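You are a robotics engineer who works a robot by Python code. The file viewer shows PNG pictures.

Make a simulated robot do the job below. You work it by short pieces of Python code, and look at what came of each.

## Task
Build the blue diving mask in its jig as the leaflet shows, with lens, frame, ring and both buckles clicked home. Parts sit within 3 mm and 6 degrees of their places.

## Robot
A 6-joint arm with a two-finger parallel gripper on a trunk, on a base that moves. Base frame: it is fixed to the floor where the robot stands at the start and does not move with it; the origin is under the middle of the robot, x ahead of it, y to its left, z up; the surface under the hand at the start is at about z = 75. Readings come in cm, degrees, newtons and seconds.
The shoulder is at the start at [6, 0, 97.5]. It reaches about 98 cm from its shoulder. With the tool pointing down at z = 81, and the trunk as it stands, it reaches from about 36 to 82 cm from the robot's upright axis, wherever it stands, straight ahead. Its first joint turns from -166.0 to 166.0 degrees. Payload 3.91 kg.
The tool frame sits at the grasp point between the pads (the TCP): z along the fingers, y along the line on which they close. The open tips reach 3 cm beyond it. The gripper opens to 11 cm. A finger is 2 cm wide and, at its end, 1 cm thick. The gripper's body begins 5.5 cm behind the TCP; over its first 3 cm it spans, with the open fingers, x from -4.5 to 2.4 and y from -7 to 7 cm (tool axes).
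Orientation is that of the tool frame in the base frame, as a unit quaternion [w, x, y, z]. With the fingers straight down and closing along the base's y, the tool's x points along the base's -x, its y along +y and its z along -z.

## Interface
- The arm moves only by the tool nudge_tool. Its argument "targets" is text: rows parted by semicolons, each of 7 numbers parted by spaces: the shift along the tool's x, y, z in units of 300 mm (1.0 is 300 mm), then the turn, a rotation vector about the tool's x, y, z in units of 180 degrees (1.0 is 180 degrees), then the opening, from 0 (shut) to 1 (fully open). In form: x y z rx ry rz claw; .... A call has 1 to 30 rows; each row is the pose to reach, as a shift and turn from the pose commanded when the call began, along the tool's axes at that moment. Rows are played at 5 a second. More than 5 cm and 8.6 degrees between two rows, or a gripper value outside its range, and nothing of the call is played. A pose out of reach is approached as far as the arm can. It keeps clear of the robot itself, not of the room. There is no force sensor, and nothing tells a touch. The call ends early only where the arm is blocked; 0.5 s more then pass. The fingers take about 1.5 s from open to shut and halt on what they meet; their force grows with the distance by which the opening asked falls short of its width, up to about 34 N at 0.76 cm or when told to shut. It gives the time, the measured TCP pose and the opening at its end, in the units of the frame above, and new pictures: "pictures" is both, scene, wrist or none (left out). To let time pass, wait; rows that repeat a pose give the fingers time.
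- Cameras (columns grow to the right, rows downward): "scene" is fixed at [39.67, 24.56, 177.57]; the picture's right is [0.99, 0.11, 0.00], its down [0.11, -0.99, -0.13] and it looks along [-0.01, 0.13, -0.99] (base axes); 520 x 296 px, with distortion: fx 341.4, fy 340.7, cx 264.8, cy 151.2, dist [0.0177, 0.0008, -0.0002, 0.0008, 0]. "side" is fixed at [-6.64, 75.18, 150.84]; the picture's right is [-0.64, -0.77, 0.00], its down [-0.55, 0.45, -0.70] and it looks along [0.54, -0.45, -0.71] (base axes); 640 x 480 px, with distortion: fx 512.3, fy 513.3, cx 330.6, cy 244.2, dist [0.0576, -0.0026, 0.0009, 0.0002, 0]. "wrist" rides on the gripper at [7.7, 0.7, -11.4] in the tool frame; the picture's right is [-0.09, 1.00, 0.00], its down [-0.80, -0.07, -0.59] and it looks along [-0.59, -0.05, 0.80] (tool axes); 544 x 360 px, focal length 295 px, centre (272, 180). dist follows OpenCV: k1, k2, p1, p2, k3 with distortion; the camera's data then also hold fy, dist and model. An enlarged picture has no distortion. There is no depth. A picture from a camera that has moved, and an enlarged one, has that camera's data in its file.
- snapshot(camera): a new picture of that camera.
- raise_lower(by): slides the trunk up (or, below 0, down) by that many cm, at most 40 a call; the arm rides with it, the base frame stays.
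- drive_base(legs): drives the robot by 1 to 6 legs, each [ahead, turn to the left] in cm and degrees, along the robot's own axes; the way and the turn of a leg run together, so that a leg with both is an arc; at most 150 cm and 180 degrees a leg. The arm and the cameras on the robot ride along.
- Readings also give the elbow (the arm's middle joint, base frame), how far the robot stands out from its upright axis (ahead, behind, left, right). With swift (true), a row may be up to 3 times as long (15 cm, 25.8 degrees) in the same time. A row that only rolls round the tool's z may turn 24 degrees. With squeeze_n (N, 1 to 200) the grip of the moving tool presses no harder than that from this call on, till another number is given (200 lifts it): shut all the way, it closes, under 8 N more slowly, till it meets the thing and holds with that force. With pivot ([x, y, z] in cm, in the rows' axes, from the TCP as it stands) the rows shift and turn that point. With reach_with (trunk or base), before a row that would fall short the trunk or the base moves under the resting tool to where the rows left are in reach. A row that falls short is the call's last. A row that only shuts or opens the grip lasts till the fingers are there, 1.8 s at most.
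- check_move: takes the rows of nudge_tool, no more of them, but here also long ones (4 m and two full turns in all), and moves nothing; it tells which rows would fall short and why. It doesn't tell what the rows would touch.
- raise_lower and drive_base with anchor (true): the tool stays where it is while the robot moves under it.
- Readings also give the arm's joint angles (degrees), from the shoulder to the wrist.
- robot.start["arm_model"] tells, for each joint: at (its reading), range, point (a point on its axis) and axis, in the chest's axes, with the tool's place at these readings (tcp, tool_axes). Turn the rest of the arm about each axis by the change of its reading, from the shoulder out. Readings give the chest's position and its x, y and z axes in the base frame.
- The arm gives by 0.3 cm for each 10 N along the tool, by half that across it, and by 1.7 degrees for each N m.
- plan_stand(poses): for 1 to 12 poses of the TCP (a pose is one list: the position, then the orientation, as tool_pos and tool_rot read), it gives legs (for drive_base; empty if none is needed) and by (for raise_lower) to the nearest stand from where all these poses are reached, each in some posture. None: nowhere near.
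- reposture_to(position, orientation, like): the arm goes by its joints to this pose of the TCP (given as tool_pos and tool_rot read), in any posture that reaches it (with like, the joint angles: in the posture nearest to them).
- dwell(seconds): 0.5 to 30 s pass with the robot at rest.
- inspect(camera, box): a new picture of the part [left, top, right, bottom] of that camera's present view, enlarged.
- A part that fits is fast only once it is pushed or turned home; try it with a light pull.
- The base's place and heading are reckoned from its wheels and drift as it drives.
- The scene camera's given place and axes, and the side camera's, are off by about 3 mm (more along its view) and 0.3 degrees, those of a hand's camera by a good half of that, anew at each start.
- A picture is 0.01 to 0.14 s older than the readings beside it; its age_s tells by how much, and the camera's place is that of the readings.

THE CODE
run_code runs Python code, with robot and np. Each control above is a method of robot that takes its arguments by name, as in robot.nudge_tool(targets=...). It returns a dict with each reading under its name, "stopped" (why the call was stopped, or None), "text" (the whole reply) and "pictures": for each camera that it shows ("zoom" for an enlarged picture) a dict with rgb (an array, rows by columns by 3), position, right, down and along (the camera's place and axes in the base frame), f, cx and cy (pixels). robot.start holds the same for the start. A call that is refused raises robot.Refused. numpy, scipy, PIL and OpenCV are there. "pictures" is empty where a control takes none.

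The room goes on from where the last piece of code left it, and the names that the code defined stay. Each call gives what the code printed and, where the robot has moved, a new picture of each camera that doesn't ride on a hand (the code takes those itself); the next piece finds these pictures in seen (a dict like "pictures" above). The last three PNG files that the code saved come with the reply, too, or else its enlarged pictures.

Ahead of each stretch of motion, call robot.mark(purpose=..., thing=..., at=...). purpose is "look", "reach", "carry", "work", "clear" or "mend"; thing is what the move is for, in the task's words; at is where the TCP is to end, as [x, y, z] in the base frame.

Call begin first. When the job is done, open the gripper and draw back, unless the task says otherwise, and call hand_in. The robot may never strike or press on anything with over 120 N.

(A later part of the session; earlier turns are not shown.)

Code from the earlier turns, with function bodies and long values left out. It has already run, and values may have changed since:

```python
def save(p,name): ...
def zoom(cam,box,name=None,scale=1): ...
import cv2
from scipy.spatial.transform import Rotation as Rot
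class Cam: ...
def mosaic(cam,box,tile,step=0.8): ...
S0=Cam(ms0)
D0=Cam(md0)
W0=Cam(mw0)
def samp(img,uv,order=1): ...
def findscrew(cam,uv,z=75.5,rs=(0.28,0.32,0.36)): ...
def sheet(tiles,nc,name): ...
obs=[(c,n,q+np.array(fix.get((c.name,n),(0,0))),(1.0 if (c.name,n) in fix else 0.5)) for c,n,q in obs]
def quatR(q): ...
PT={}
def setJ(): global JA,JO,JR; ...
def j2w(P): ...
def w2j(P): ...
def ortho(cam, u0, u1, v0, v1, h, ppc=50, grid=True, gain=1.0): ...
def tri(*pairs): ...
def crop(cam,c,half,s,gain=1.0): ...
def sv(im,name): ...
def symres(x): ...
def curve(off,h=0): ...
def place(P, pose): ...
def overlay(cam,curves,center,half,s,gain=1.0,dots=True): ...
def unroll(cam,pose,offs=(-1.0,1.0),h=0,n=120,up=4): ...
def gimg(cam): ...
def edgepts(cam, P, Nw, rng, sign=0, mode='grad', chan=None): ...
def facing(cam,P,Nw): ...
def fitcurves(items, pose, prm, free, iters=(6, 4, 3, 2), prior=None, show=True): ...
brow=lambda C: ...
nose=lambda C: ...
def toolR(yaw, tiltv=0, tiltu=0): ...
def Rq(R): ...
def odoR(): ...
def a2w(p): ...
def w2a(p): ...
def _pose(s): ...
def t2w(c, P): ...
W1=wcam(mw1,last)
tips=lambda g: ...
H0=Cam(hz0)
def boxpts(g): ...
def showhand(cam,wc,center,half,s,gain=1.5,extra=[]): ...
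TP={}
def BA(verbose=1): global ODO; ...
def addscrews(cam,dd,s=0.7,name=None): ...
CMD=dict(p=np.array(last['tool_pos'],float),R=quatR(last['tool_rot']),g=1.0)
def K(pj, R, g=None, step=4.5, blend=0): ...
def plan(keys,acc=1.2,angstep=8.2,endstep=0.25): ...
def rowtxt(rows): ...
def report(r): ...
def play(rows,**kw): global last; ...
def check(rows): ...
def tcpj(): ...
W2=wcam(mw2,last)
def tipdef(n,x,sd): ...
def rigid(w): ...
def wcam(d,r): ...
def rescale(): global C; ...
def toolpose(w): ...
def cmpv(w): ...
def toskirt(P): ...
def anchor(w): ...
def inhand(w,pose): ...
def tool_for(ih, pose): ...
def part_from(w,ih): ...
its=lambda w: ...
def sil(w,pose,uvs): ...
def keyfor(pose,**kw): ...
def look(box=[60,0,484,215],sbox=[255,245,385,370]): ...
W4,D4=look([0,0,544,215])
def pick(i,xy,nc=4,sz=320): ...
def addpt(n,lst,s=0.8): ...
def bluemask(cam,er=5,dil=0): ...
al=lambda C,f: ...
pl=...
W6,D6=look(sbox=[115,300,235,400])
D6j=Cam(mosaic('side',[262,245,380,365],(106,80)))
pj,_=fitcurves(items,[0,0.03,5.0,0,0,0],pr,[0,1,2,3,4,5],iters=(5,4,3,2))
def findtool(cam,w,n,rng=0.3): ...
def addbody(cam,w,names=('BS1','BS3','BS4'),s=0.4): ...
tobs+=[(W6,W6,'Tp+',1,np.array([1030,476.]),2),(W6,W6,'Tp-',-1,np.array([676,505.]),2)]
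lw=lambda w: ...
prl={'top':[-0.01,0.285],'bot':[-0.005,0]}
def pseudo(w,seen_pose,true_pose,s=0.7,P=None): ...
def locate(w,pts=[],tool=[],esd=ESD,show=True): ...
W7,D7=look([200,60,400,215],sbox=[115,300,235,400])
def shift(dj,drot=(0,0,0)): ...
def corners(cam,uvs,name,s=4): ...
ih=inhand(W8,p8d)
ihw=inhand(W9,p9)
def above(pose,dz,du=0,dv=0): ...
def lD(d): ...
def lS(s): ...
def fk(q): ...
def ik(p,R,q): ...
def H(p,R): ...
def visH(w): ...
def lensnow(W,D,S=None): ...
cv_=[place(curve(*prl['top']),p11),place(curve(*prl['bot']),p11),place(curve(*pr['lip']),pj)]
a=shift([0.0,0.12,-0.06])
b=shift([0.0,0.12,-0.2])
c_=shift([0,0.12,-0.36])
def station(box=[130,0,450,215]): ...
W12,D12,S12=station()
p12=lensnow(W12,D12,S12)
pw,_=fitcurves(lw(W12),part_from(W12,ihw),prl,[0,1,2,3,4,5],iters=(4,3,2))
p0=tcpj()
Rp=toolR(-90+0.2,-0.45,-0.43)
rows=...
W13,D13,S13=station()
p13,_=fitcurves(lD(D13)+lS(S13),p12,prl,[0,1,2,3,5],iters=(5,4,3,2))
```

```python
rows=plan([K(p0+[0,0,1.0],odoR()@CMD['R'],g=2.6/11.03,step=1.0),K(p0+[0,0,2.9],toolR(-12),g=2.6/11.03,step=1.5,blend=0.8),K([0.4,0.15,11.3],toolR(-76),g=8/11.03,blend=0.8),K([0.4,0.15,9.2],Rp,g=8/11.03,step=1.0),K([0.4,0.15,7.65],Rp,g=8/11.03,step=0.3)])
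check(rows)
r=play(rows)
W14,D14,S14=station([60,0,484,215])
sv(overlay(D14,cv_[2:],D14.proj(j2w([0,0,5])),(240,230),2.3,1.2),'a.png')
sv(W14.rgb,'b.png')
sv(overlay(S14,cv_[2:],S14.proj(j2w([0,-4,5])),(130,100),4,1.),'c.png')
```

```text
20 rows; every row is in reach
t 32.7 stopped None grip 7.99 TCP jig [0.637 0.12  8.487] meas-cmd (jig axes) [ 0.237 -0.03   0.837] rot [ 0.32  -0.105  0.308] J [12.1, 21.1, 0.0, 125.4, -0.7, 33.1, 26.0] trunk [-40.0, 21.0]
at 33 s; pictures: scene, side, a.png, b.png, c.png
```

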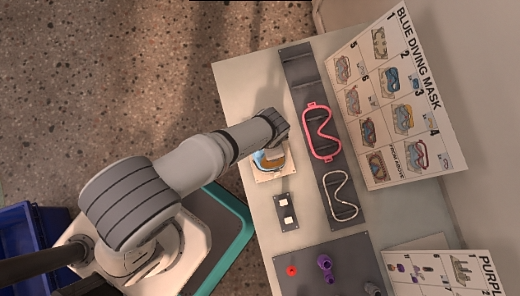

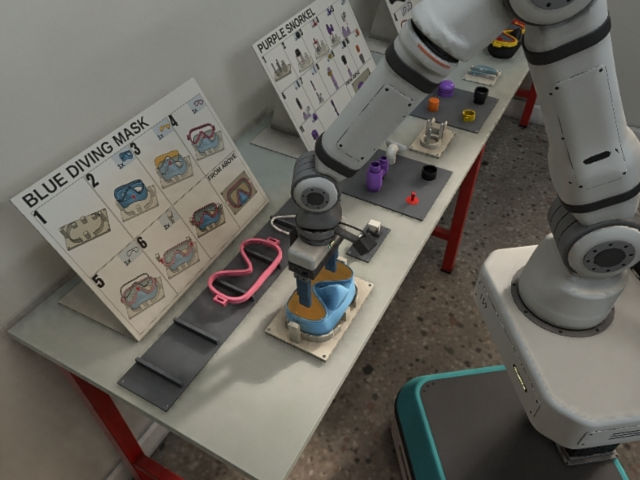

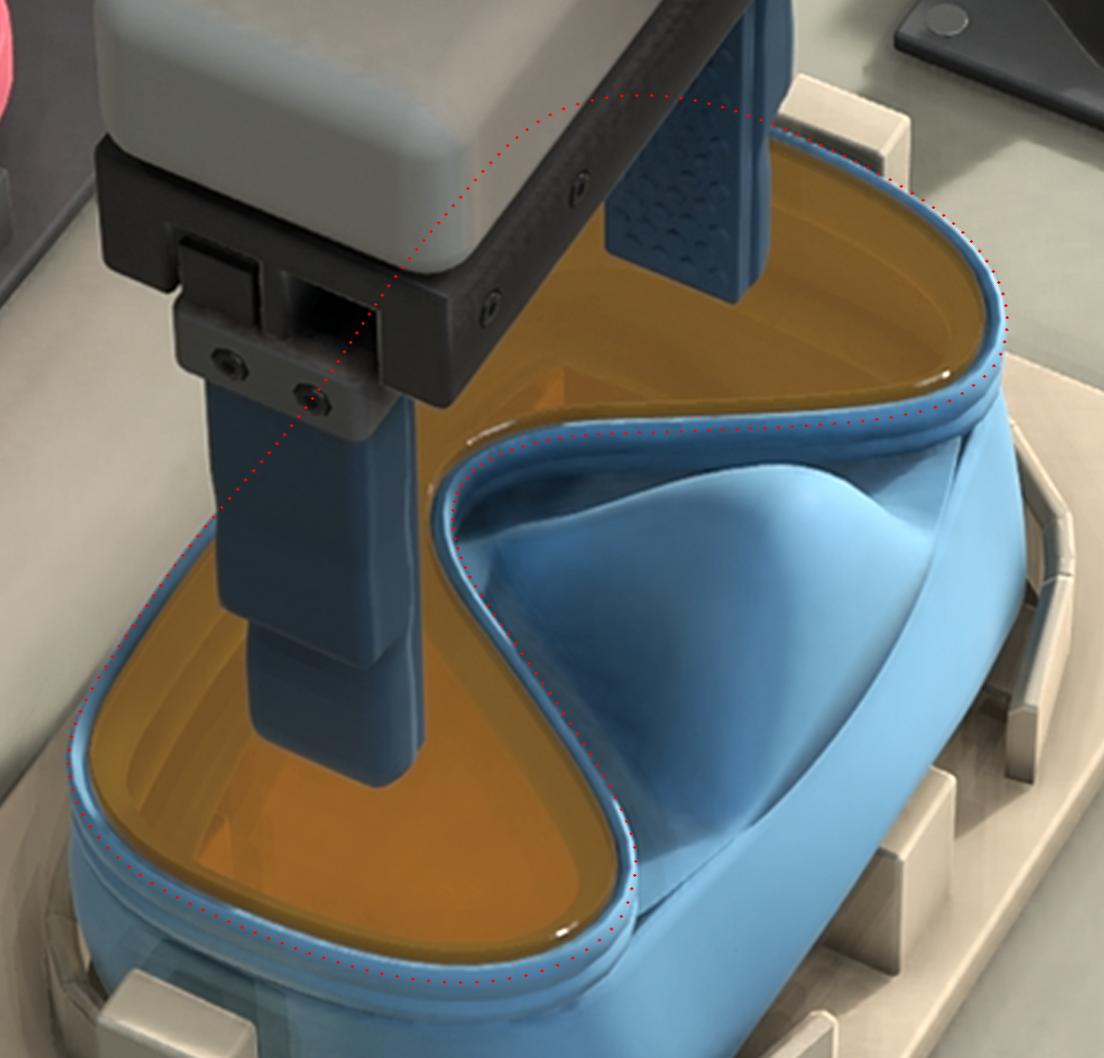

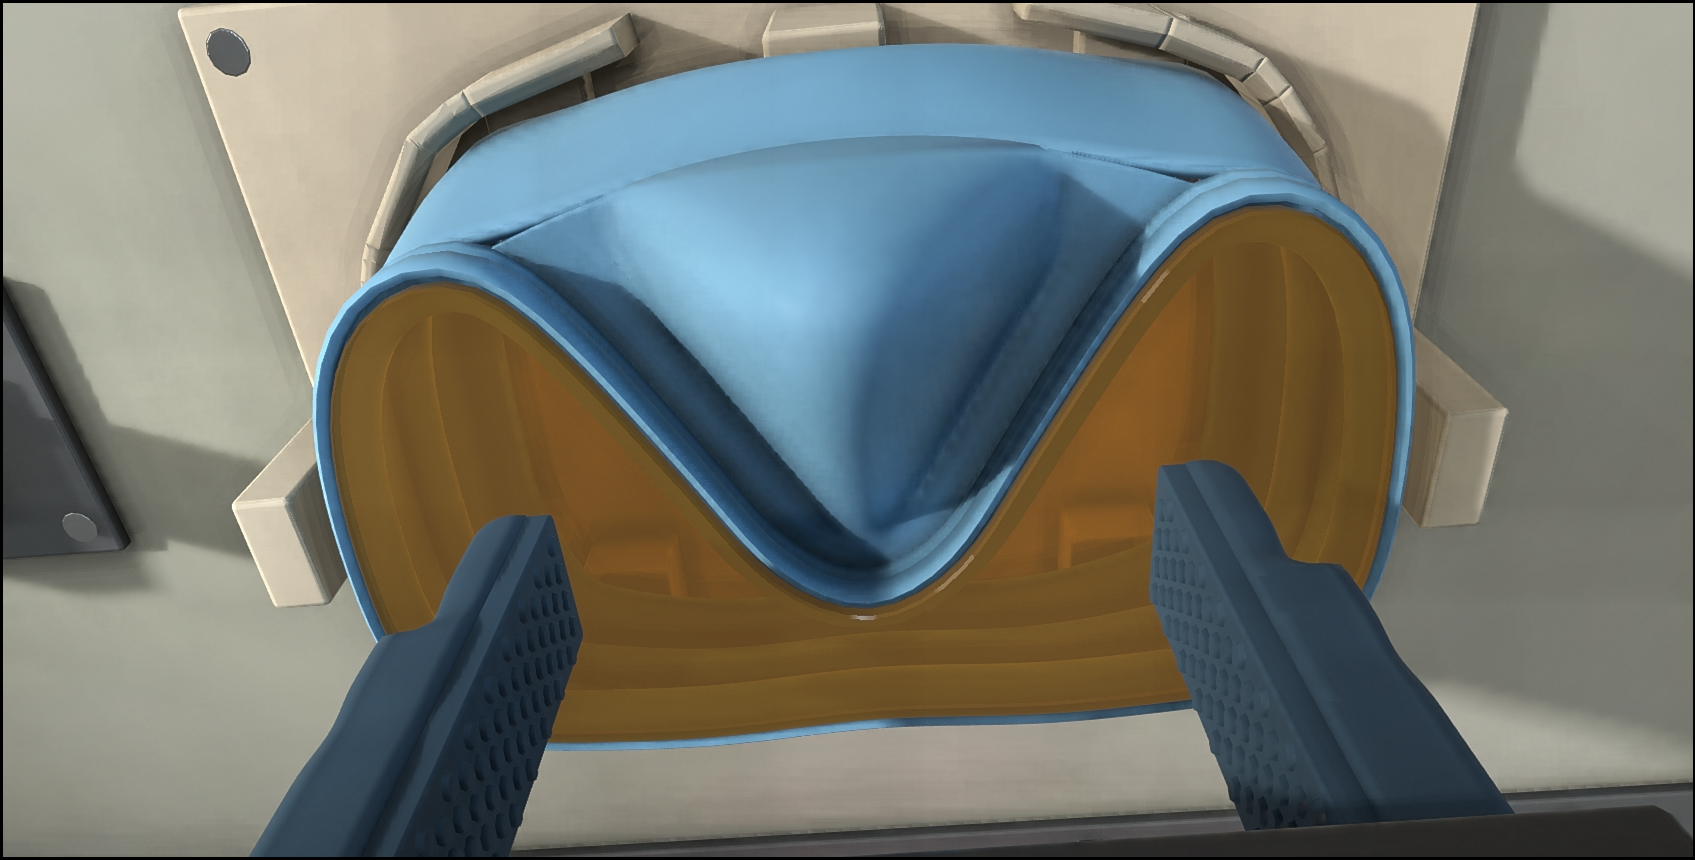

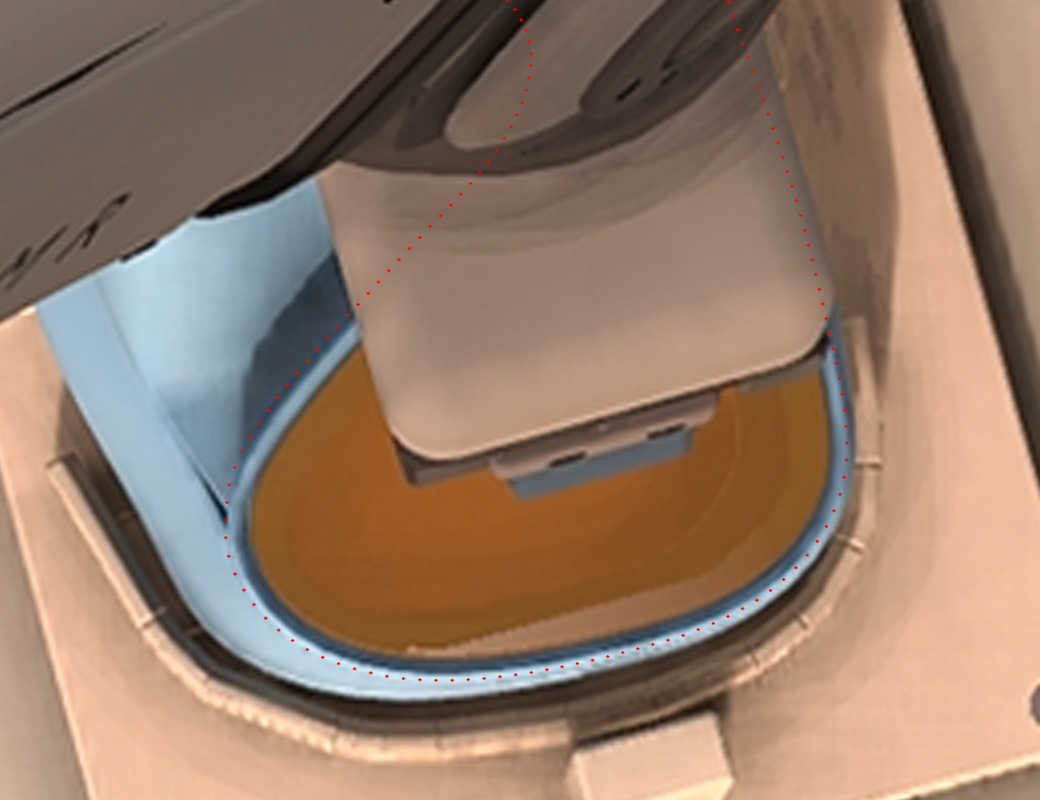

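```python
def glints(D):
    g=D.rgb[...,2].astype(float); out=[]
    c=D.proj(j2w([0,0,5]))
    for xy in ((560,930),(945,372)):
        uv=c+(np.array(xy)/2.3-[240,230]); x0,y0=int(uv[0]),int(uv[1])
        sub=D.rgb[y0-5:y0+6,x0-7:x0+8].astype(float); m_=np.clip(np.minimum(sub[...,0],sub[...,2]*1.2)-90,0,None)
        Y,X=np.mgrid[y0-5:y0+6,x0-7:x0+8]
        out.append(np.round([(m_*X).sum()/m_.sum()-c[0],(m_*Y).sum()/m_.sum()-c[1]],2))
    return out
lD2=lambda d:[(d,'top',lambda C,f:(f<0)&((C[:,1]>5)|((C[:,1]<-3.5)&(C[:,0]<0.5))),dict(chan=(-1,0,1),sc=1.5,th=10)),(d,'bot',lambda C,f:(f>0)&(np.abs(C[:,1])>1.5),dict(chan=(-1,0,1),sc=1.5,th=10))]
for D,S in ((D13,S13),(D14,S14)):
    print(glints(D)); fitcurves(lD2(D)+[(S,'bot',lambda C,f:(C[:,1]<-3.5)&(C[:,0]<0.8),dict(chan=(-1,0,1),th=10))],p13,prl,[0,1,2,5],iters=(4,3,2))
robot.mark(purpose='clear',thing='lens',at=[float(a) for a in w2a(j2w([0.4,0.15,9.6]))])
r=play(plan([K([0.4,0.15,9.6],Rp,step=1.0)],endstep=0.6))
W15,D15,S15=station([60,0,484,215])
print(glints(D15)); p15,_=fitcurves(lD2(D15)+[(S15,'bot',lambda C,f:(C[:,1]<-3.5)&(C[:,0]<0.8),dict(chan=(-1,0,1),th=10))],p13,prl,[0,1,2,5],iters=(4,3,2))
t=[]
for P in ([-3.3,5.3,5.3],[-3.3,-5.3,5.3],[0,7.1,5.3]):
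    for D in (D6j,D13,D14,D15): t.append(crop(D,D.proj(j2w(P)),(30,30),5,1.2)[0])
sheet(t,4,'a.png'); sv(W15.rgb,'b.png')
```

```text
[array([  3.29, 173.48]), array([169.25, -69.39])]
pose [-0.001  0.127  5.344 -0.363 -0.631  0.325] {'top': [-0.01, 0.285], 'bot': [-0.005, 0.0]} n [31, 82, 40] med 0.32 sd [0.013 0.012 0.021 0.127]
[array([  4.46, 174.94]), array([169.89, -66.97])]
pose [ 0.003  0.061  5.198 -0.363 -0.631  0.205] {'top': [-0.01, 0.285], 'bot': [-0.005, 0.0]} n [31, 82, 40] med 0.36 sd [0.016 0.013 0.026 0.16 ]
t 33.7 stopped None grip 7.99 TCP jig [0.339 0.081 9.527] meas-cmd (jig axes) [-0.061 -0.069 -0.073] rot [0.227 0.028 0.307] J [12.0, 19.5, 0.0, 125.3, -0.6, 34.9, 25.9] trunk [-40.0, 21.0]
[array([  4.79, 174.41]), array([170.35, -67.51])]
pose [-0.011  0.054  5.223 -0.363 -0.631  0.174] {'top': [-0.01, 0.285], 'bot': [-0.005, 0.0]} n [31, 83, 40] med 0.37 sd [0.016 0.013 0.026 0.157]
at 34 s; pictures: scene, side, a.png, b.png
```

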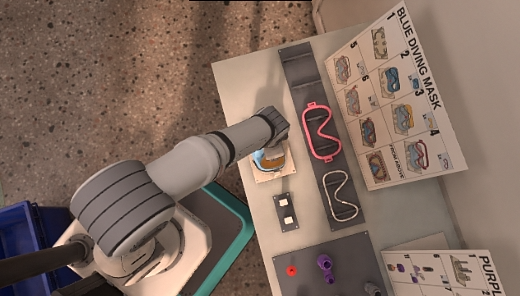

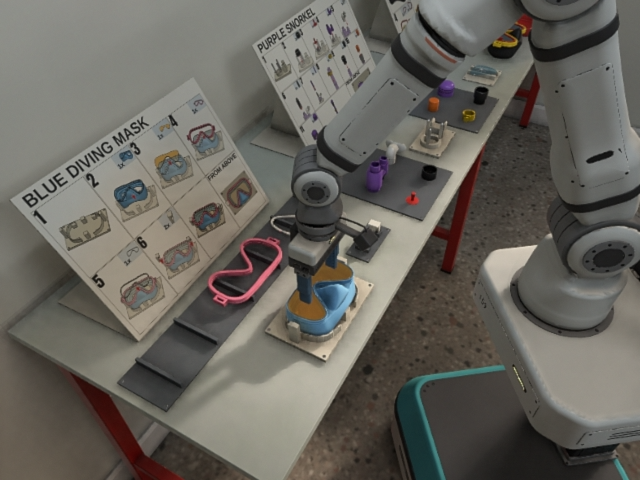

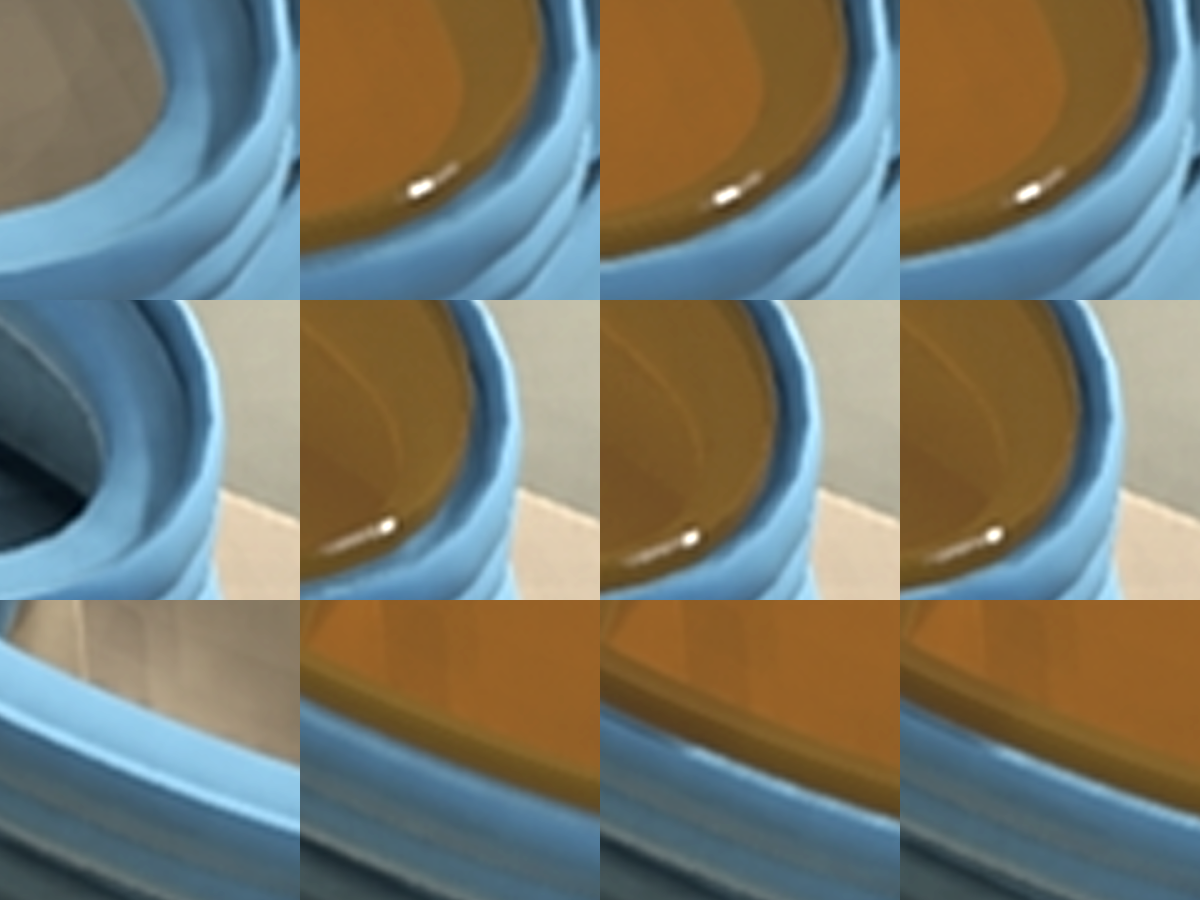

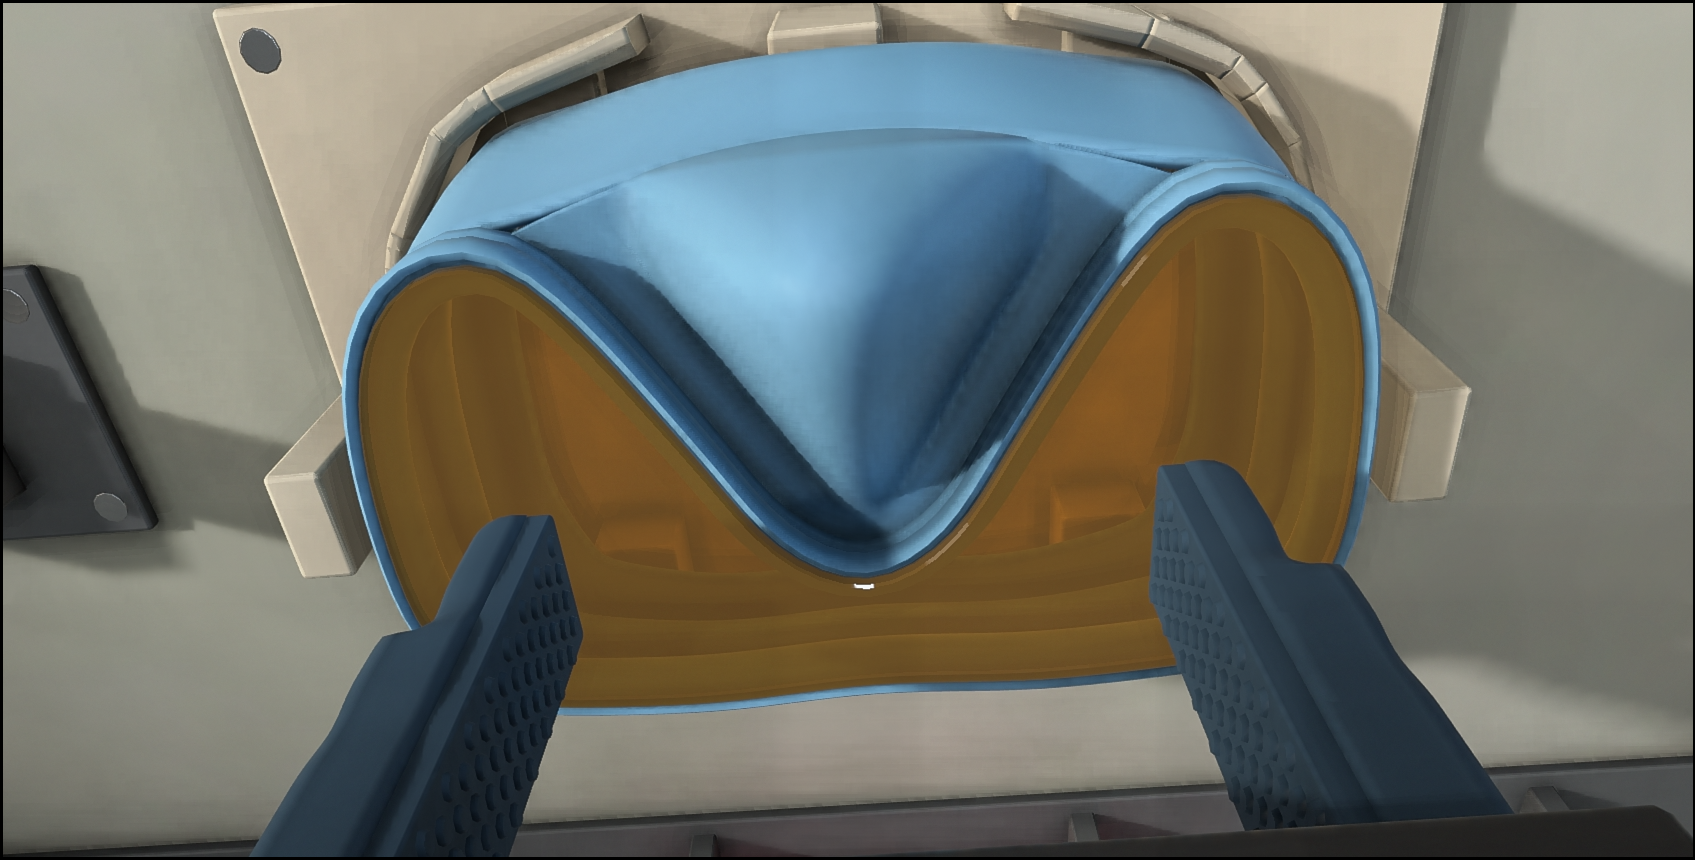

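```python
PK=(1,-1,0)
noear=lambda C:~((np.abs(C[:,1])>6)&(C[:,0]>-1.4)&(C[:,0]<2.3))
def fit_items(cam,sc,sel=lambda C:np.ones(len(C),bool),th=10,keys=('ot','ob','it','ib')):
    o=dict(chan=tuple(-np.array(PK)),sc=sc,th=th); i=dict(chan=PK,sc=sc,th=th)
    it={'ot':(cam,'ot',lambda C,f:(f<-0.03)&noear(C)&sel(C),o),'ob':(cam,'ob',lambda C,f:(f>0.03)&noear(C)&sel(C),o),
        'it':(cam,'it',lambda C,f:(f>0.03)&sel(C),i),'ib':(cam,'ib',lambda C,f:(f<-0.2)&sel(C),i)}
    return [it[k] for k in keys]
prf={'ot':[0.85,0.95],'ob':[0.88,0.03],'it':[0.27,0.95],'ib':[0.4,0.0]}
fre=[0,1,5,('ot',0),('ot',1),('ob',0),('ob',1),('it',0),('it',1),('ib',0),('ib',1)]
pf,prf=fitcurves(fit_items(S0,1)+fit_items(D0,1.5)+fit_items(W1,1.2,lambda C:C[:,0]>1.5)+fit_items(W4,2,lambda C:C[:,0]>2.5),[16.5,0.08,1.0,0,0,180],prf,fre,iters=(5,4,3,2))
cv_=[place(curve(*prf[k]),pf) for k in ('ot','ob','it','ib')]
sv(overlay(D0,cv_,D0.proj(j2w([16.5,0,1.5])),(250,230),2.3,1.2),'a.png')
def ring_items(cam,sc,sel=lambda C:np.ones(len(C),bool),th=10,keys=('ot','it'),mn=0.0):
    o=dict(sign=-1,sc=sc,th=th); i=dict(sign=1,sc=sc,th=th)
    it={'ot':(cam,'ot',lambda C,f:(f<-mn)&sel(C),o),'it':(cam,'it',lambda C,f:(f>mn)&sel(C),i),'ob':(cam,'ob',lambda C,f:(f>0.2)&sel(C),o),'ib':(cam,'ib',lambda C,f:(f<-0.2)&sel(C),i)}
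    return [it[k] for k in keys]
prr={'ot':[0.2,0.28],'it':[-0.17,0.28]}
pg,prr=fitcurves(ring_items(S0,1)+ring_items(D0,1.5)+ring_items(W0,1,lambda C:C[:,1]<-2.5),[16.45,-19.4,1.0,0,0,180],prr,[0,1,5,('ot',0),('ot',1),('it',0),('it',1)],iters=(5,4,3,2))
sv(overlay(D0,[place(curve(*prr[k]),pg) for k in prr],D0.proj(j2w([16.5,-19.4,1.2])),(200,160),2.8,1.3),'b.png')
sv(overlay(W4,cv_,(240,430),(240,430),1.3,1.2),'c.png')
```

```text
pose [ 16.546   0.079   1.      0.      0.    180.048] {'ot': [0.959, 1.02], 'ob': [0.996, 0.043], 'it': [0.377, 1.052], 'ib': [0.399, 0.01]} n [93, 63, 94, 77, 84, 110, 132, 97, 0, 79, 85, 0, 0, 58, 69] med 0.19 sd [0.003 0.003 0.023 0.005 0.01  0.005 0.011 0.004 0.007 0.007 0.013]
pose [ 16.422 -19.402   1.      0.      0.    179.92 ] {'ot': [0.251, 0.3], 'it': [-0.142, 0.317]} n [154, 86, 101, 139, 60, 25] med 0.17 sd [0.003 0.002 0.032 0.003 0.005 0.004 0.008]
at 34 s; pictures: a.png, b.png, c.png
```

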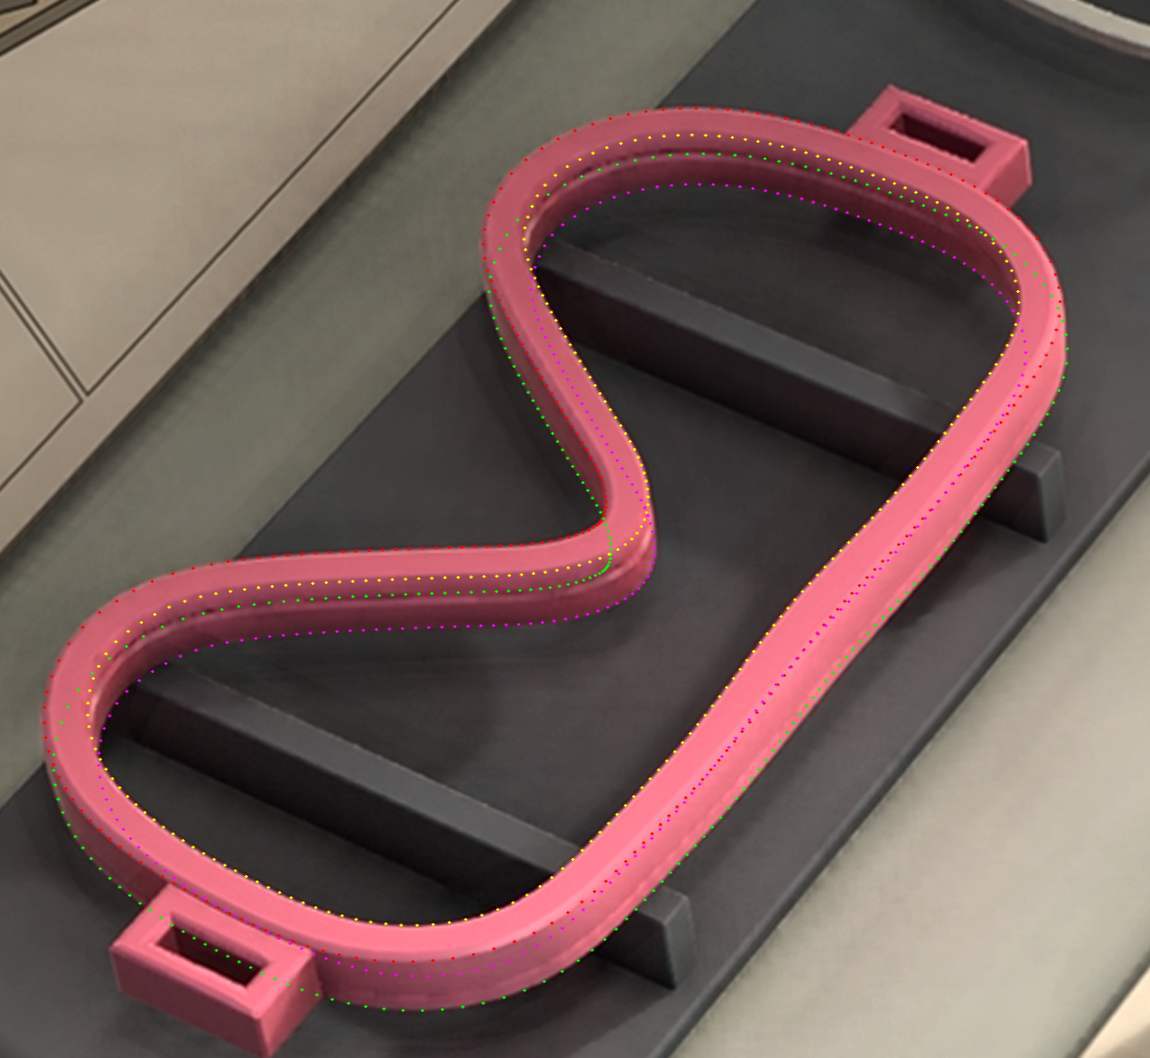

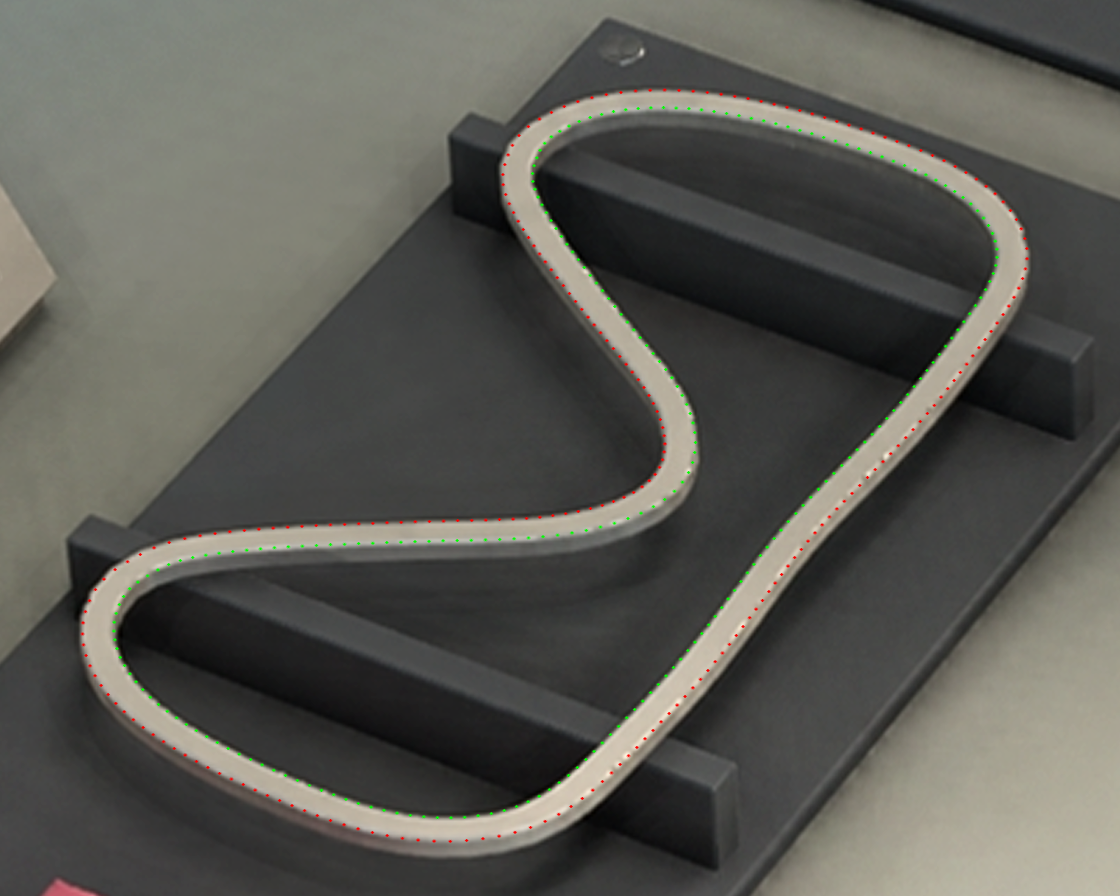

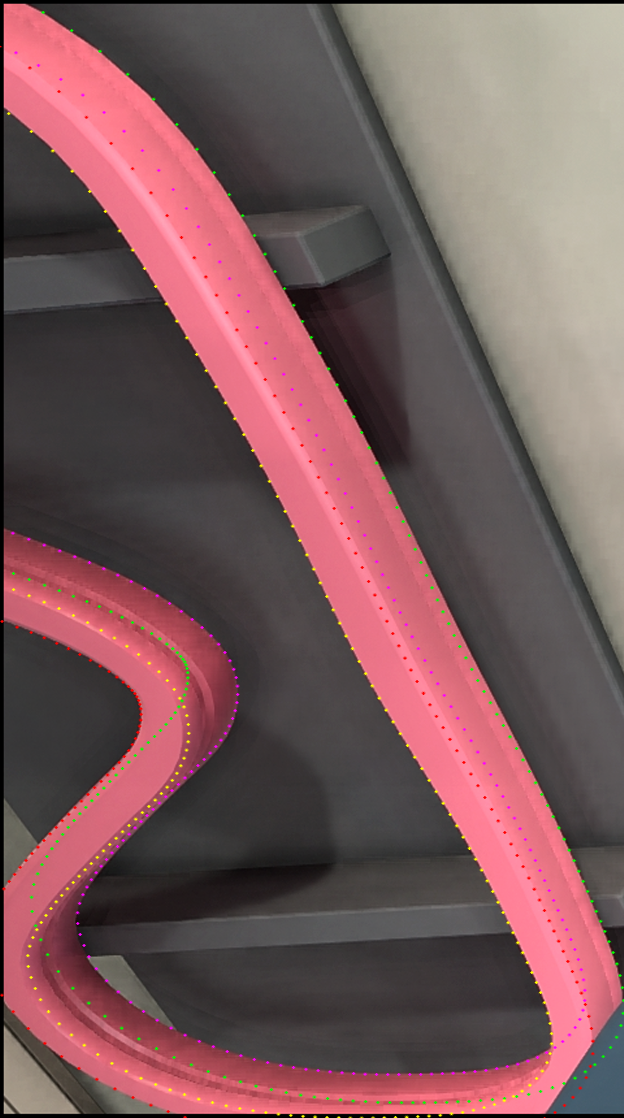

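```python
gf=place(np.array([-0.02,-5.2,3.15]),pf); Rf=toolR(-180+0.05)
rows=plan([K([1.5,0.5,12.0],toolR(-98),g=8.3/11.03,step=2,blend=1.5),K([gf[0],gf[1],11.0],toolR(-170),g=10.3/11.03,blend=3),K(gf+[0,0,2.0],Rf,g=10.3/11.03,step=1.6)])
check(rows)
robot.mark(purpose='reach',thing='frame',at=[float(a) for a in w2a(j2w(gf))])
r=play(rows)
W16,D16=look([100,0,470,215],sbox=[190,215,310,320])
sv(W16.rgb,'a.png'); sv(cv2.resize(D16.rgb,None,fx=1.5,fy=1.5,interpolation=cv2.INTER_CUBIC),'b.png')
```

```text
15 rows; every row is in reach
t 37.1 stopped None grip 10.28 TCP jig [16.723  5.293  6.117] meas-cmd (jig axes) [ 0.162  0.014 -0.033] rot [ 0.131 -0.188  0.069] J [14.5, 40.8, 0.0, 92.9, 0.2, 46.1, 113.2] trunk [-40.0, 21.0]
at 37 s; pictures: scene, side, a.png, b.png
```

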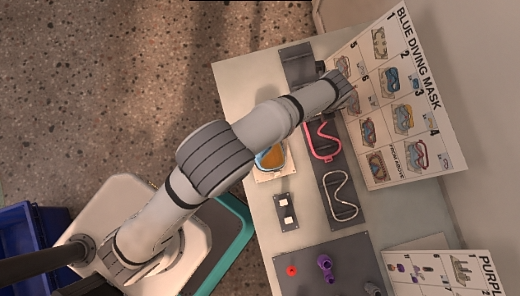

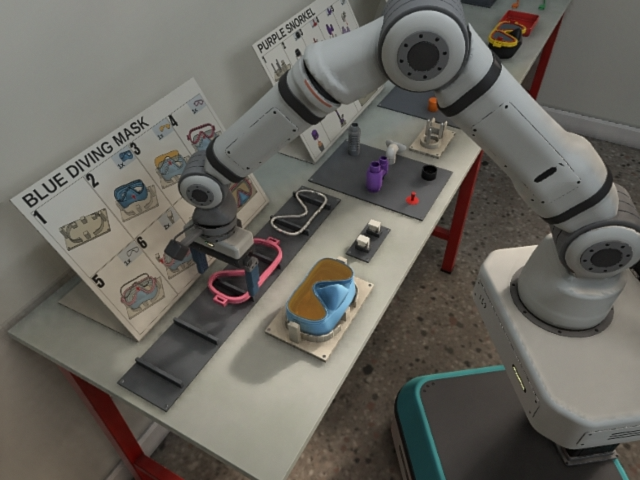

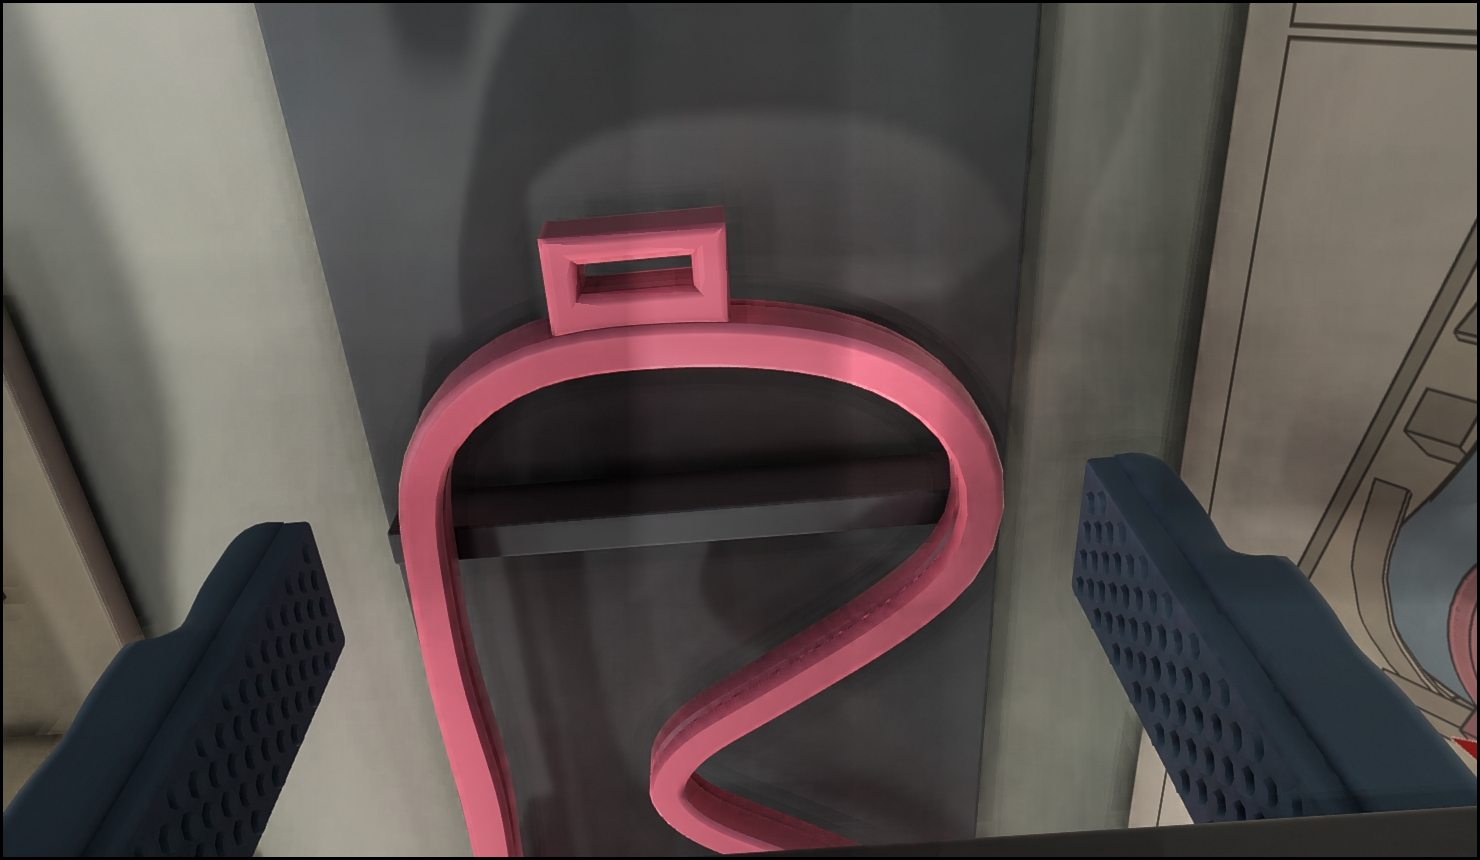

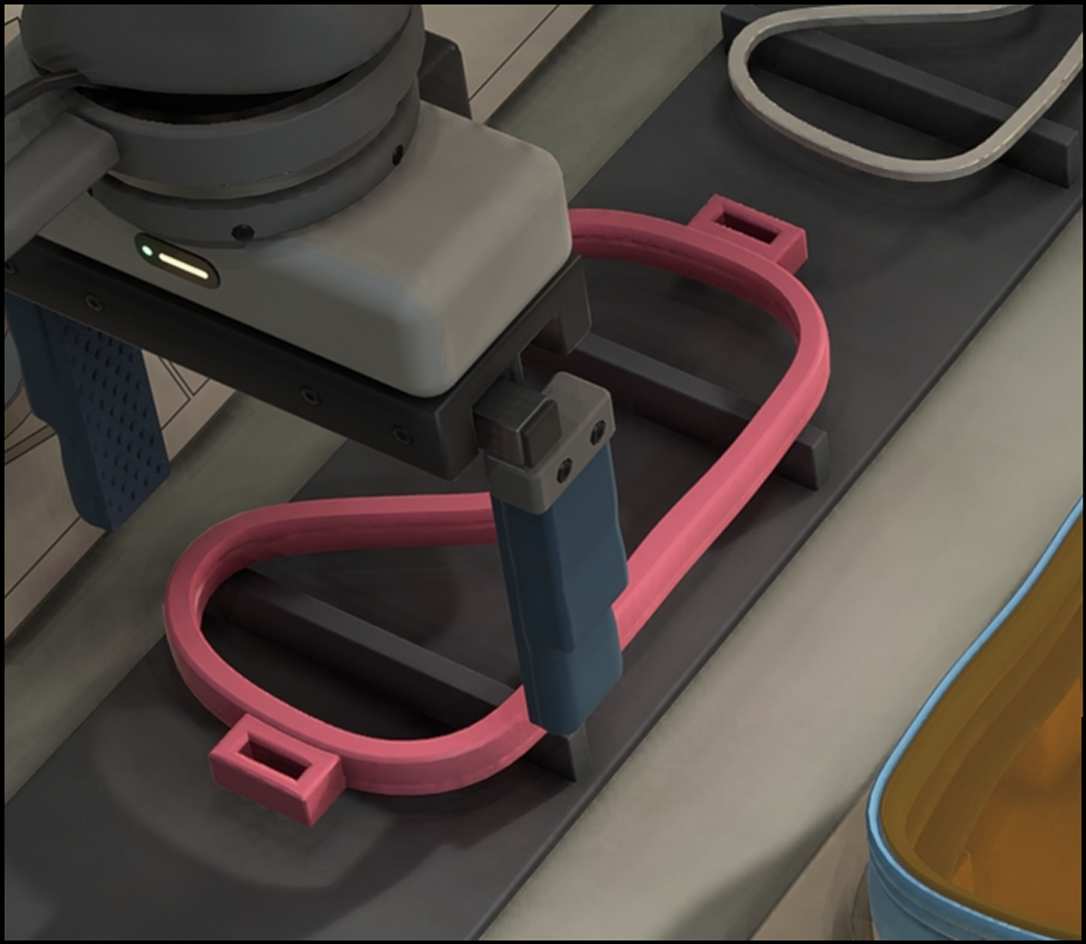

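```python
wsel=lambda C:C[:,1]<0.5
p16,_=fitcurves(fit_items(W16,2.5,wsel),pf,prf,[0,1,2,3,4,5],iters=(8,5,3,2))
def addpseudo(tag,true_pose,views,P=np.array([[3,-6,0.5],[-3,-6,0.5],[3,0,0.5],[-1,-1,0.5]]),s=1.0):
    for i,a in enumerate(place(P,true_pose)):
        n='%s_%d'%(tag,i); PT[n]=j2w(a)
        for c_ in (S0,D0): obs.append((c_,n,c_.proj(PT[n]),0.3))
        for w,seen in views: obs.append((w,n,w.proj(j2w(place(P[i],seen))),s))
addpseudo('fr',pf,[(W16,p16)])
p7,_=fitcurves(lw(W7),pl,prl,[0,1,2,3,4,5],iters=(4,3,2))
addpseudo('le',pl,[(W7,p7)],P=np.array([[3,-4,0.2],[-2,-4,0.2],[3,5,0.2],[-3,5,0.2]]))
for n,y in (('BP1',-4.6),('BP2',-2.53),('BP3',2.53),('BP4',4.6)): TP[n]=[np.array([2.36,y,-6.42]),np.array([2.36,y,-6.42]),np.array([.1,.1,.1])]
tobs=[o for o in tobs if o[1] is not W6]; obs=[o for o in obs if o[0] is not W6]
tobs+=addbody(D7,W7)+addbody(D16,W16,('BP1','BP2','BP3'))+addbody(H0,W0,('BP1','BP2','BP3','BP4'))
tobs+=[(D16,W16,'Tp+',1,np.array([110,531])/1.5,1.2),(D16,W16,'Tm+',1,np.array([169,472])/1.5,1.2)]
addscrews(W15,dict(J4=(260,50),B2=(111,507)),s=0.7)
tobs+=addbody(D15,W15,('BP3','BP4','FA','FB'))
JO0=JO.copy(); BA(); print(rescale()); 
for w in (W2,W4,W7,W15,W16): cmpv(w)
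```

```text
pose [ 16.728   0.071   0.939  -0.507   0.278 179.857] {'ot': [0.959, 1.02], 'ob': [0.996, 0.043], 'it': [0.377, 1.052], 'ib': [0.399, 0.01]} n [70, 18, 44, 71] med 0.12 sd [0.004 0.006 0.006 0.093 0.099 0.062]
pose [16.585 19.964  1.041  0.074 -0.009  0.002] {'top': [-0.01, 0.285], 'bot': [-0.005, 0.0]} n [92, 17] med 0.1 sd [0.002 0.01  0.016 0.1   0.175 0.031]
scene [ 0.106 -0.042 -0.023 -0.062 -0.224 -0.262] sd [0.229 0.174 0.133 0.088 0.134 0.101]
side [ 0.122 -0.057 -0.5   -0.08   0.07  -0.142] sd [0.169 0.102 0.171 0.051 0.08  0.078]
wrist [ 0.002 -0.05  -0.133 -0.01   0.053 -0.088] sd [0.031 0.027 0.033 0.074 0.08  0.076]
ODO [ 0.783 -0.219 -0.938] [0.107 0.123 0.099] JO [39.336 39.51  75.695] 21.4668683388757 arm JO [38.475 39.787 75.695] len 57.109392499703155
wrist [ 0.001 -0.     0.01   0.06  -0.16   0.013] {'B1': [0.3, -0.1], 'B4': [0.2, 0.1], 'B3': [0.0, -0.2], 'J3': [-0.1, -0.1], 'S1': [0.2, 0.4], 'S2': [-0.4, 0.1], 'S4': [0.3, -0.0]}
wrist [-0.08  -0.169  0.103  0.064 -0.032  0.037] {'J1': [0.4, 0.1], 'J2': [-0.0, -0.0], 'J3': [0.0, -0.1], 'B2': [-0.5, -0.4], 'R1': [-0.3, -0.6], 'ra': [0.3, 0.5], 'rb': [-0.9, 0.2], 'r2a': [0.6, 0.6], 'r2b': [-0.9, -0.2], 'r3a': [0.6, 0.6], 'r3b': [0.4, 0.2]}
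wrist [-0.     0.09  -0.074 -0.014  0.021 -0.057] {'R2': [-0.7, 0.6], 'ra': [-0.0, -0.5], 'rb': [0.2, 0.1]}
wrist [ 0.084 -0.083 -0.041 -0.154  0.071 -0.035] {'r2a': [0.2, -0.3], 'r2b': [0.2, 0.3], 'r3a': [0.0, -0.3], 'r3b': [-0.1, -0.1]}
wrist [-0.053 -0.035  0.101 -0.092  0.063  0.036] {'fr_0': [0.2, 0.9], 'fr_1': [-1.7, 0.1], 'fr_2': [0.4, 0.3], 'fr_3': [-0.4, -0.2]}
wrist [ 0.112  0.008  0.054 -0.001  0.069  0.009] {'le_0': [0.4, 0.2], 'le_1': [-0.4, 0.5], 'le_2': [0.4, -0.4], 'le_3': [-0.0, -0.6]}
wrist [-0.036  1.421 -1.912 -9.158  0.706  0.061] {'J4': [-6.2, 0.3], 'B2': [0.8, -1.1]}
BP1 [ 2.289 -4.693 -6.373] [[-0.1, 0.1], [-0.0, -0.1]]
BP2 [ 2.293 -2.606 -6.388] [[0.0, -0.3], [0.2, 0.2]]
BP3 [ 2.383  2.359 -6.5  ] [[0.4, 0.2], [3.6, -0.4], [-75.5, 94.0]]
BP4 [ 2.355  4.562 -6.51 ] [[-0.0, 0.0]]
BS1 [-2.477 -4.377 -6.732] [[-0.1, -0.1], [0.2, 0.2], [-0.0, -0.0]]
BS3 [-2.474  2.738 -6.69 ] [[0.0, 0.0], [-0.1, -0.1], [0.0, 0.1]]
BS4 [-2.476  4.815 -6.679] [[-0.1, 0.0], [0.0, -0.2], [0.1, 0.2]]
FA [-0.593  1.858 -5.027] [[-7.0, -0.3], [-0.6, 0.3], [2.7, -0.1], [0.8, 0.5], [2.1, -0.6]]
FB [ 0.534  1.861 -5.027] [[-6.6, 0.1], [0.2, 0.0], [2.6, 1.5], [0.8, 1.6], [1.2, -2.7]]
Tm+ [-0.965  0.099  2.992] [[1.7, -0.1], [1.7, -0.1], [-2.4, -2.4], [-4.8, -0.1], [-0.1, -1.0]]
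Tm- [-0.952 -0.067  2.972] [[1.8, 0.8], [1.8, 0.8], [-1.0, 1.6], [-0.5, -1.7], [-0.7, -1.2]]
Tp+ [0.964 0.067 2.962] [[-0.4, -1.0], [-0.4, -1.0], [1.1, -0.2]]
Tp- [ 0.972 -0.066  2.959] [[0.2, -0.3], [0.2, -0.3], [-1.0, 0.8]]
1.0009357911473493
vis [-0.049 21.264  9.779] read [-0.014 -0.099  0.066] [0.03 0.04 0.01] cam [-0.054 -0.067  0.082] [-0.02 -0.09  0.1 ] cmd [-0.141 -0.044 -0.027] [ 0.15 -0.02  0.14]
vis [-0.724  0.059  7.839] read [0.031 0.111 0.076] [ 0.11 -0.1   0.07] cam [-0.123  0.107  0.006] [ 0.12 -0.15 -0.  ] cmd [0.035 0.013 0.18 ] [-0.11 -0.13 -0.24]
vis [18.944 20.031  4.272] read [-0.149  0.044 -0.057] [-0.01 -0.05  0.04] cam [-0.064  0.027 -0.051] [-0.04 -0.08 -0.06] cmd [-0.107  0.068 -0.084] [0.43 0.11 0.17]
vis [0.907 1.501 7.802] read [-0.535 -1.348  1.864] [ 8.15 -4.1  -0.02] cam [-0.482 -1.307  1.961] [ 8.24 -4.18 -0.1 ] cmd [-0.474 -1.279  1.936] [ 7.91 -4.15 -0.32]
vis [16.734  5.329  6.352] read [ 0.007  0.082 -0.097] [ 0.07 -0.19 -0.01] cam [ 0.119 -0.058 -0.105] [ 0.05  0.   -0.06] cmd [-0.155  0.068 -0.065] [-0.06  0.   -0.08]
at 37 s; pictures: none, as the robot has not moved
```

```python
tobs=[(o[0],o[1],o[2],1 if o[2][0]=='F' else o[3],o[4],o[5]) for o in tobs]
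W15.e[:]=0
BA(); BA(0); print(rescale())
for w in (W2,W4,W7,W15,W16): cmpv(w)
```

```text
scene [ 0.177  0.055  0.383 -0.014 -0.101 -0.194] sd [0.228 0.166 0.117 0.085 0.132 0.097]
side [ 0.2   -0.15  -0.049 -0.032 -0.007  0.018] sd [0.159 0.097 0.143 0.046 0.073 0.073]
wrist [-0.001 -0.04  -0.072 -0.052  0.054  0.024] sd [0.028 0.025 0.03  0.065 0.071 0.071]
ODO [ 0.624 -0.537 -0.93 ] [0.098 0.099 0.093] JO [39.227 39.268 75.758] 21.618253291314304 arm JO [38.524 39.863 75.758] len 56.84105427828438
wrist [-0.005  0.009 -0.012  0.044 -0.042  0.003] {'B1': [0.1, -0.1], 'B4': [0.1, 0.1], 'B3': [-0.0, -0.3], 'J3': [-0.0, -0.2], 'S1': [0.1, 0.4], 'S2': [-0.1, -0.0], 'S4': [0.0, 0.1]}
wrist [ 0.005  0.018  0.009  0.001  0.047 -0.028] {'J1': [0.1, -0.0], 'J2': [-0.0, 0.1], 'J3': [0.0, 0.0], 'B2': [0.0, -0.4], 'R1': [0.0, -0.4], 'ra': [0.3, 0.3], 'rb': [-1.0, 0.0], 'r2a': [0.9, 0.6], 'r2b': [-0.7, -0.2], 'r3a': [0.3, 0.3], 'r3b': [0.1, -0.1]}
wrist [-0.023  0.064 -0.105 -0.006 -0.093 -0.019] {'R2': [-0.2, -0.0], 'ra': [-0.1, -0.3], 'rb': [0.1, 0.2]}
wrist [ 0.046 -0.056  0.006 -0.049  0.027 -0.039] {'r2a': [-0.0, -0.4], 'r2b': [0.1, 0.3], 'r3a': [0.1, -0.1], 'r3b': [-0.1, 0.0]}
wrist [-0.093 -0.005  0.036 -0.026  0.047  0.136] {'fr_0': [0.2, 0.1], 'fr_1': [-0.9, -0.4], 'fr_2': [0.1, 0.7], 'fr_3': [-0.2, 0.2]}
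wrist [ 0.043  0.007  0.032  0.03   0.043 -0.002] {'le_0': [0.4, 0.1], 'le_1': [-0.4, 0.6], 'le_2': [0.3, -0.4], 'le_3': [-0.2, -0.1]}
wrist [ 0.007 -0.026  0.011 -0.067 -0.003 -0.007] {'J4': [-0.3, -0.0], 'B2': [0.0, 0.0]}
BP1 [ 2.304 -4.591 -6.341] [[-0.1, 0.4], [-0.2, -0.3]]
BP2 [ 2.309 -2.516 -6.353] [[-0.0, 0.0], [-0.0, -0.1]]
BP3 [ 2.356  2.479 -6.427] [[0.0, -0.5], [0.3, 0.5], [-0.1, -0.1]]
BP4 [ 2.366  4.584 -6.444] [[-0.0, 0.0]]
BS1 [-2.358 -4.616 -6.421] [[-0.1, -0.1], [0.2, 0.2], [-0.0, -0.0]]
BS3 [-2.349  2.494 -6.408] [[0.0, -0.1], [-0.0, -0.0], [-0.0, 0.1]]
BS4 [-2.349  4.569 -6.406] [[-0.1, -0.1], [0.1, -0.1], [0.0, 0.2]]
FA [-0.543  1.601 -4.889] [[-0.2, -0.1], [-0.1, 0.4], [0.4, -0.4], [-0.6, -0.6], [0.0, -0.0]]
FB [ 0.57   1.608 -4.906] [[-0.1, -0.3], [0.2, -0.3], [0.3, 1.3], [-0.5, 0.5], [0.2, 0.1]]
Tm+ [-0.956  0.053  2.981] [[0.7, 0.5], [0.7, 0.5], [0.5, -0.3], [-1.5, -0.2], [1.4, -0.6]]
Tm- [-0.962 -0.078  2.97 ] [[0.3, 0.7], [0.3, 0.7], [-0.2, 0.3], [-0.3, -0.1], [1.0, 0.2]]
Tp+ [0.964 0.047 2.963] [[0.5, -0.9], [0.5, -0.9], [2.1, 0.1]]
Tp- [ 0.961 -0.058  2.961] [[0.3, -1.1], [0.3, -1.1], [-0.5, -0.1]]
0.9962327236098637
vis [-0.101 21.197  9.685] read [ 0.017 -0.083  0.096] [ 0.07  0.15 -0.03] cam [-0.023 -0.052  0.113] [0.01 0.02 0.06] cmd [-0.109 -0.028  0.003] [0.19 0.09 0.11]
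vis [-0.823  0.049  7.823] read [0.056 0.072 0.029] [ 0.03 -0.02  0.07] cam [-0.098  0.068 -0.041] [ 0.04 -0.07  0.  ] cmd [ 0.059 -0.026  0.133] [-0.19 -0.05 -0.24]
vis [18.855 19.958  4.186] read [-0.085  0.019 -0.034] [-0.03 -0.01  0.05] cam [ 0.001  0.002 -0.029] [-0.06 -0.04 -0.04] cmd [-0.042  0.043 -0.062] [0.42 0.15 0.18]
vis [0.321 0.095 9.661] read [-0.024  0.006 -0.06 ] [0.02 0.02 0.05] cam [0.03  0.047 0.038] [ 0.11 -0.06 -0.03] cmd [0.037 0.076 0.013] [-0.21 -0.01 -0.26]
vis [16.648  5.279  6.224] read [ 0.032  0.039 -0.032] [ 0.01 -0.15 -0.11] cam [ 0.143 -0.102 -0.04 ] [-0.    0.04 -0.16] cmd [-0.129  0.025  0.001] [-0.11  0.04 -0.18]
at 37 s; pictures: none, as the robot has not moved
```

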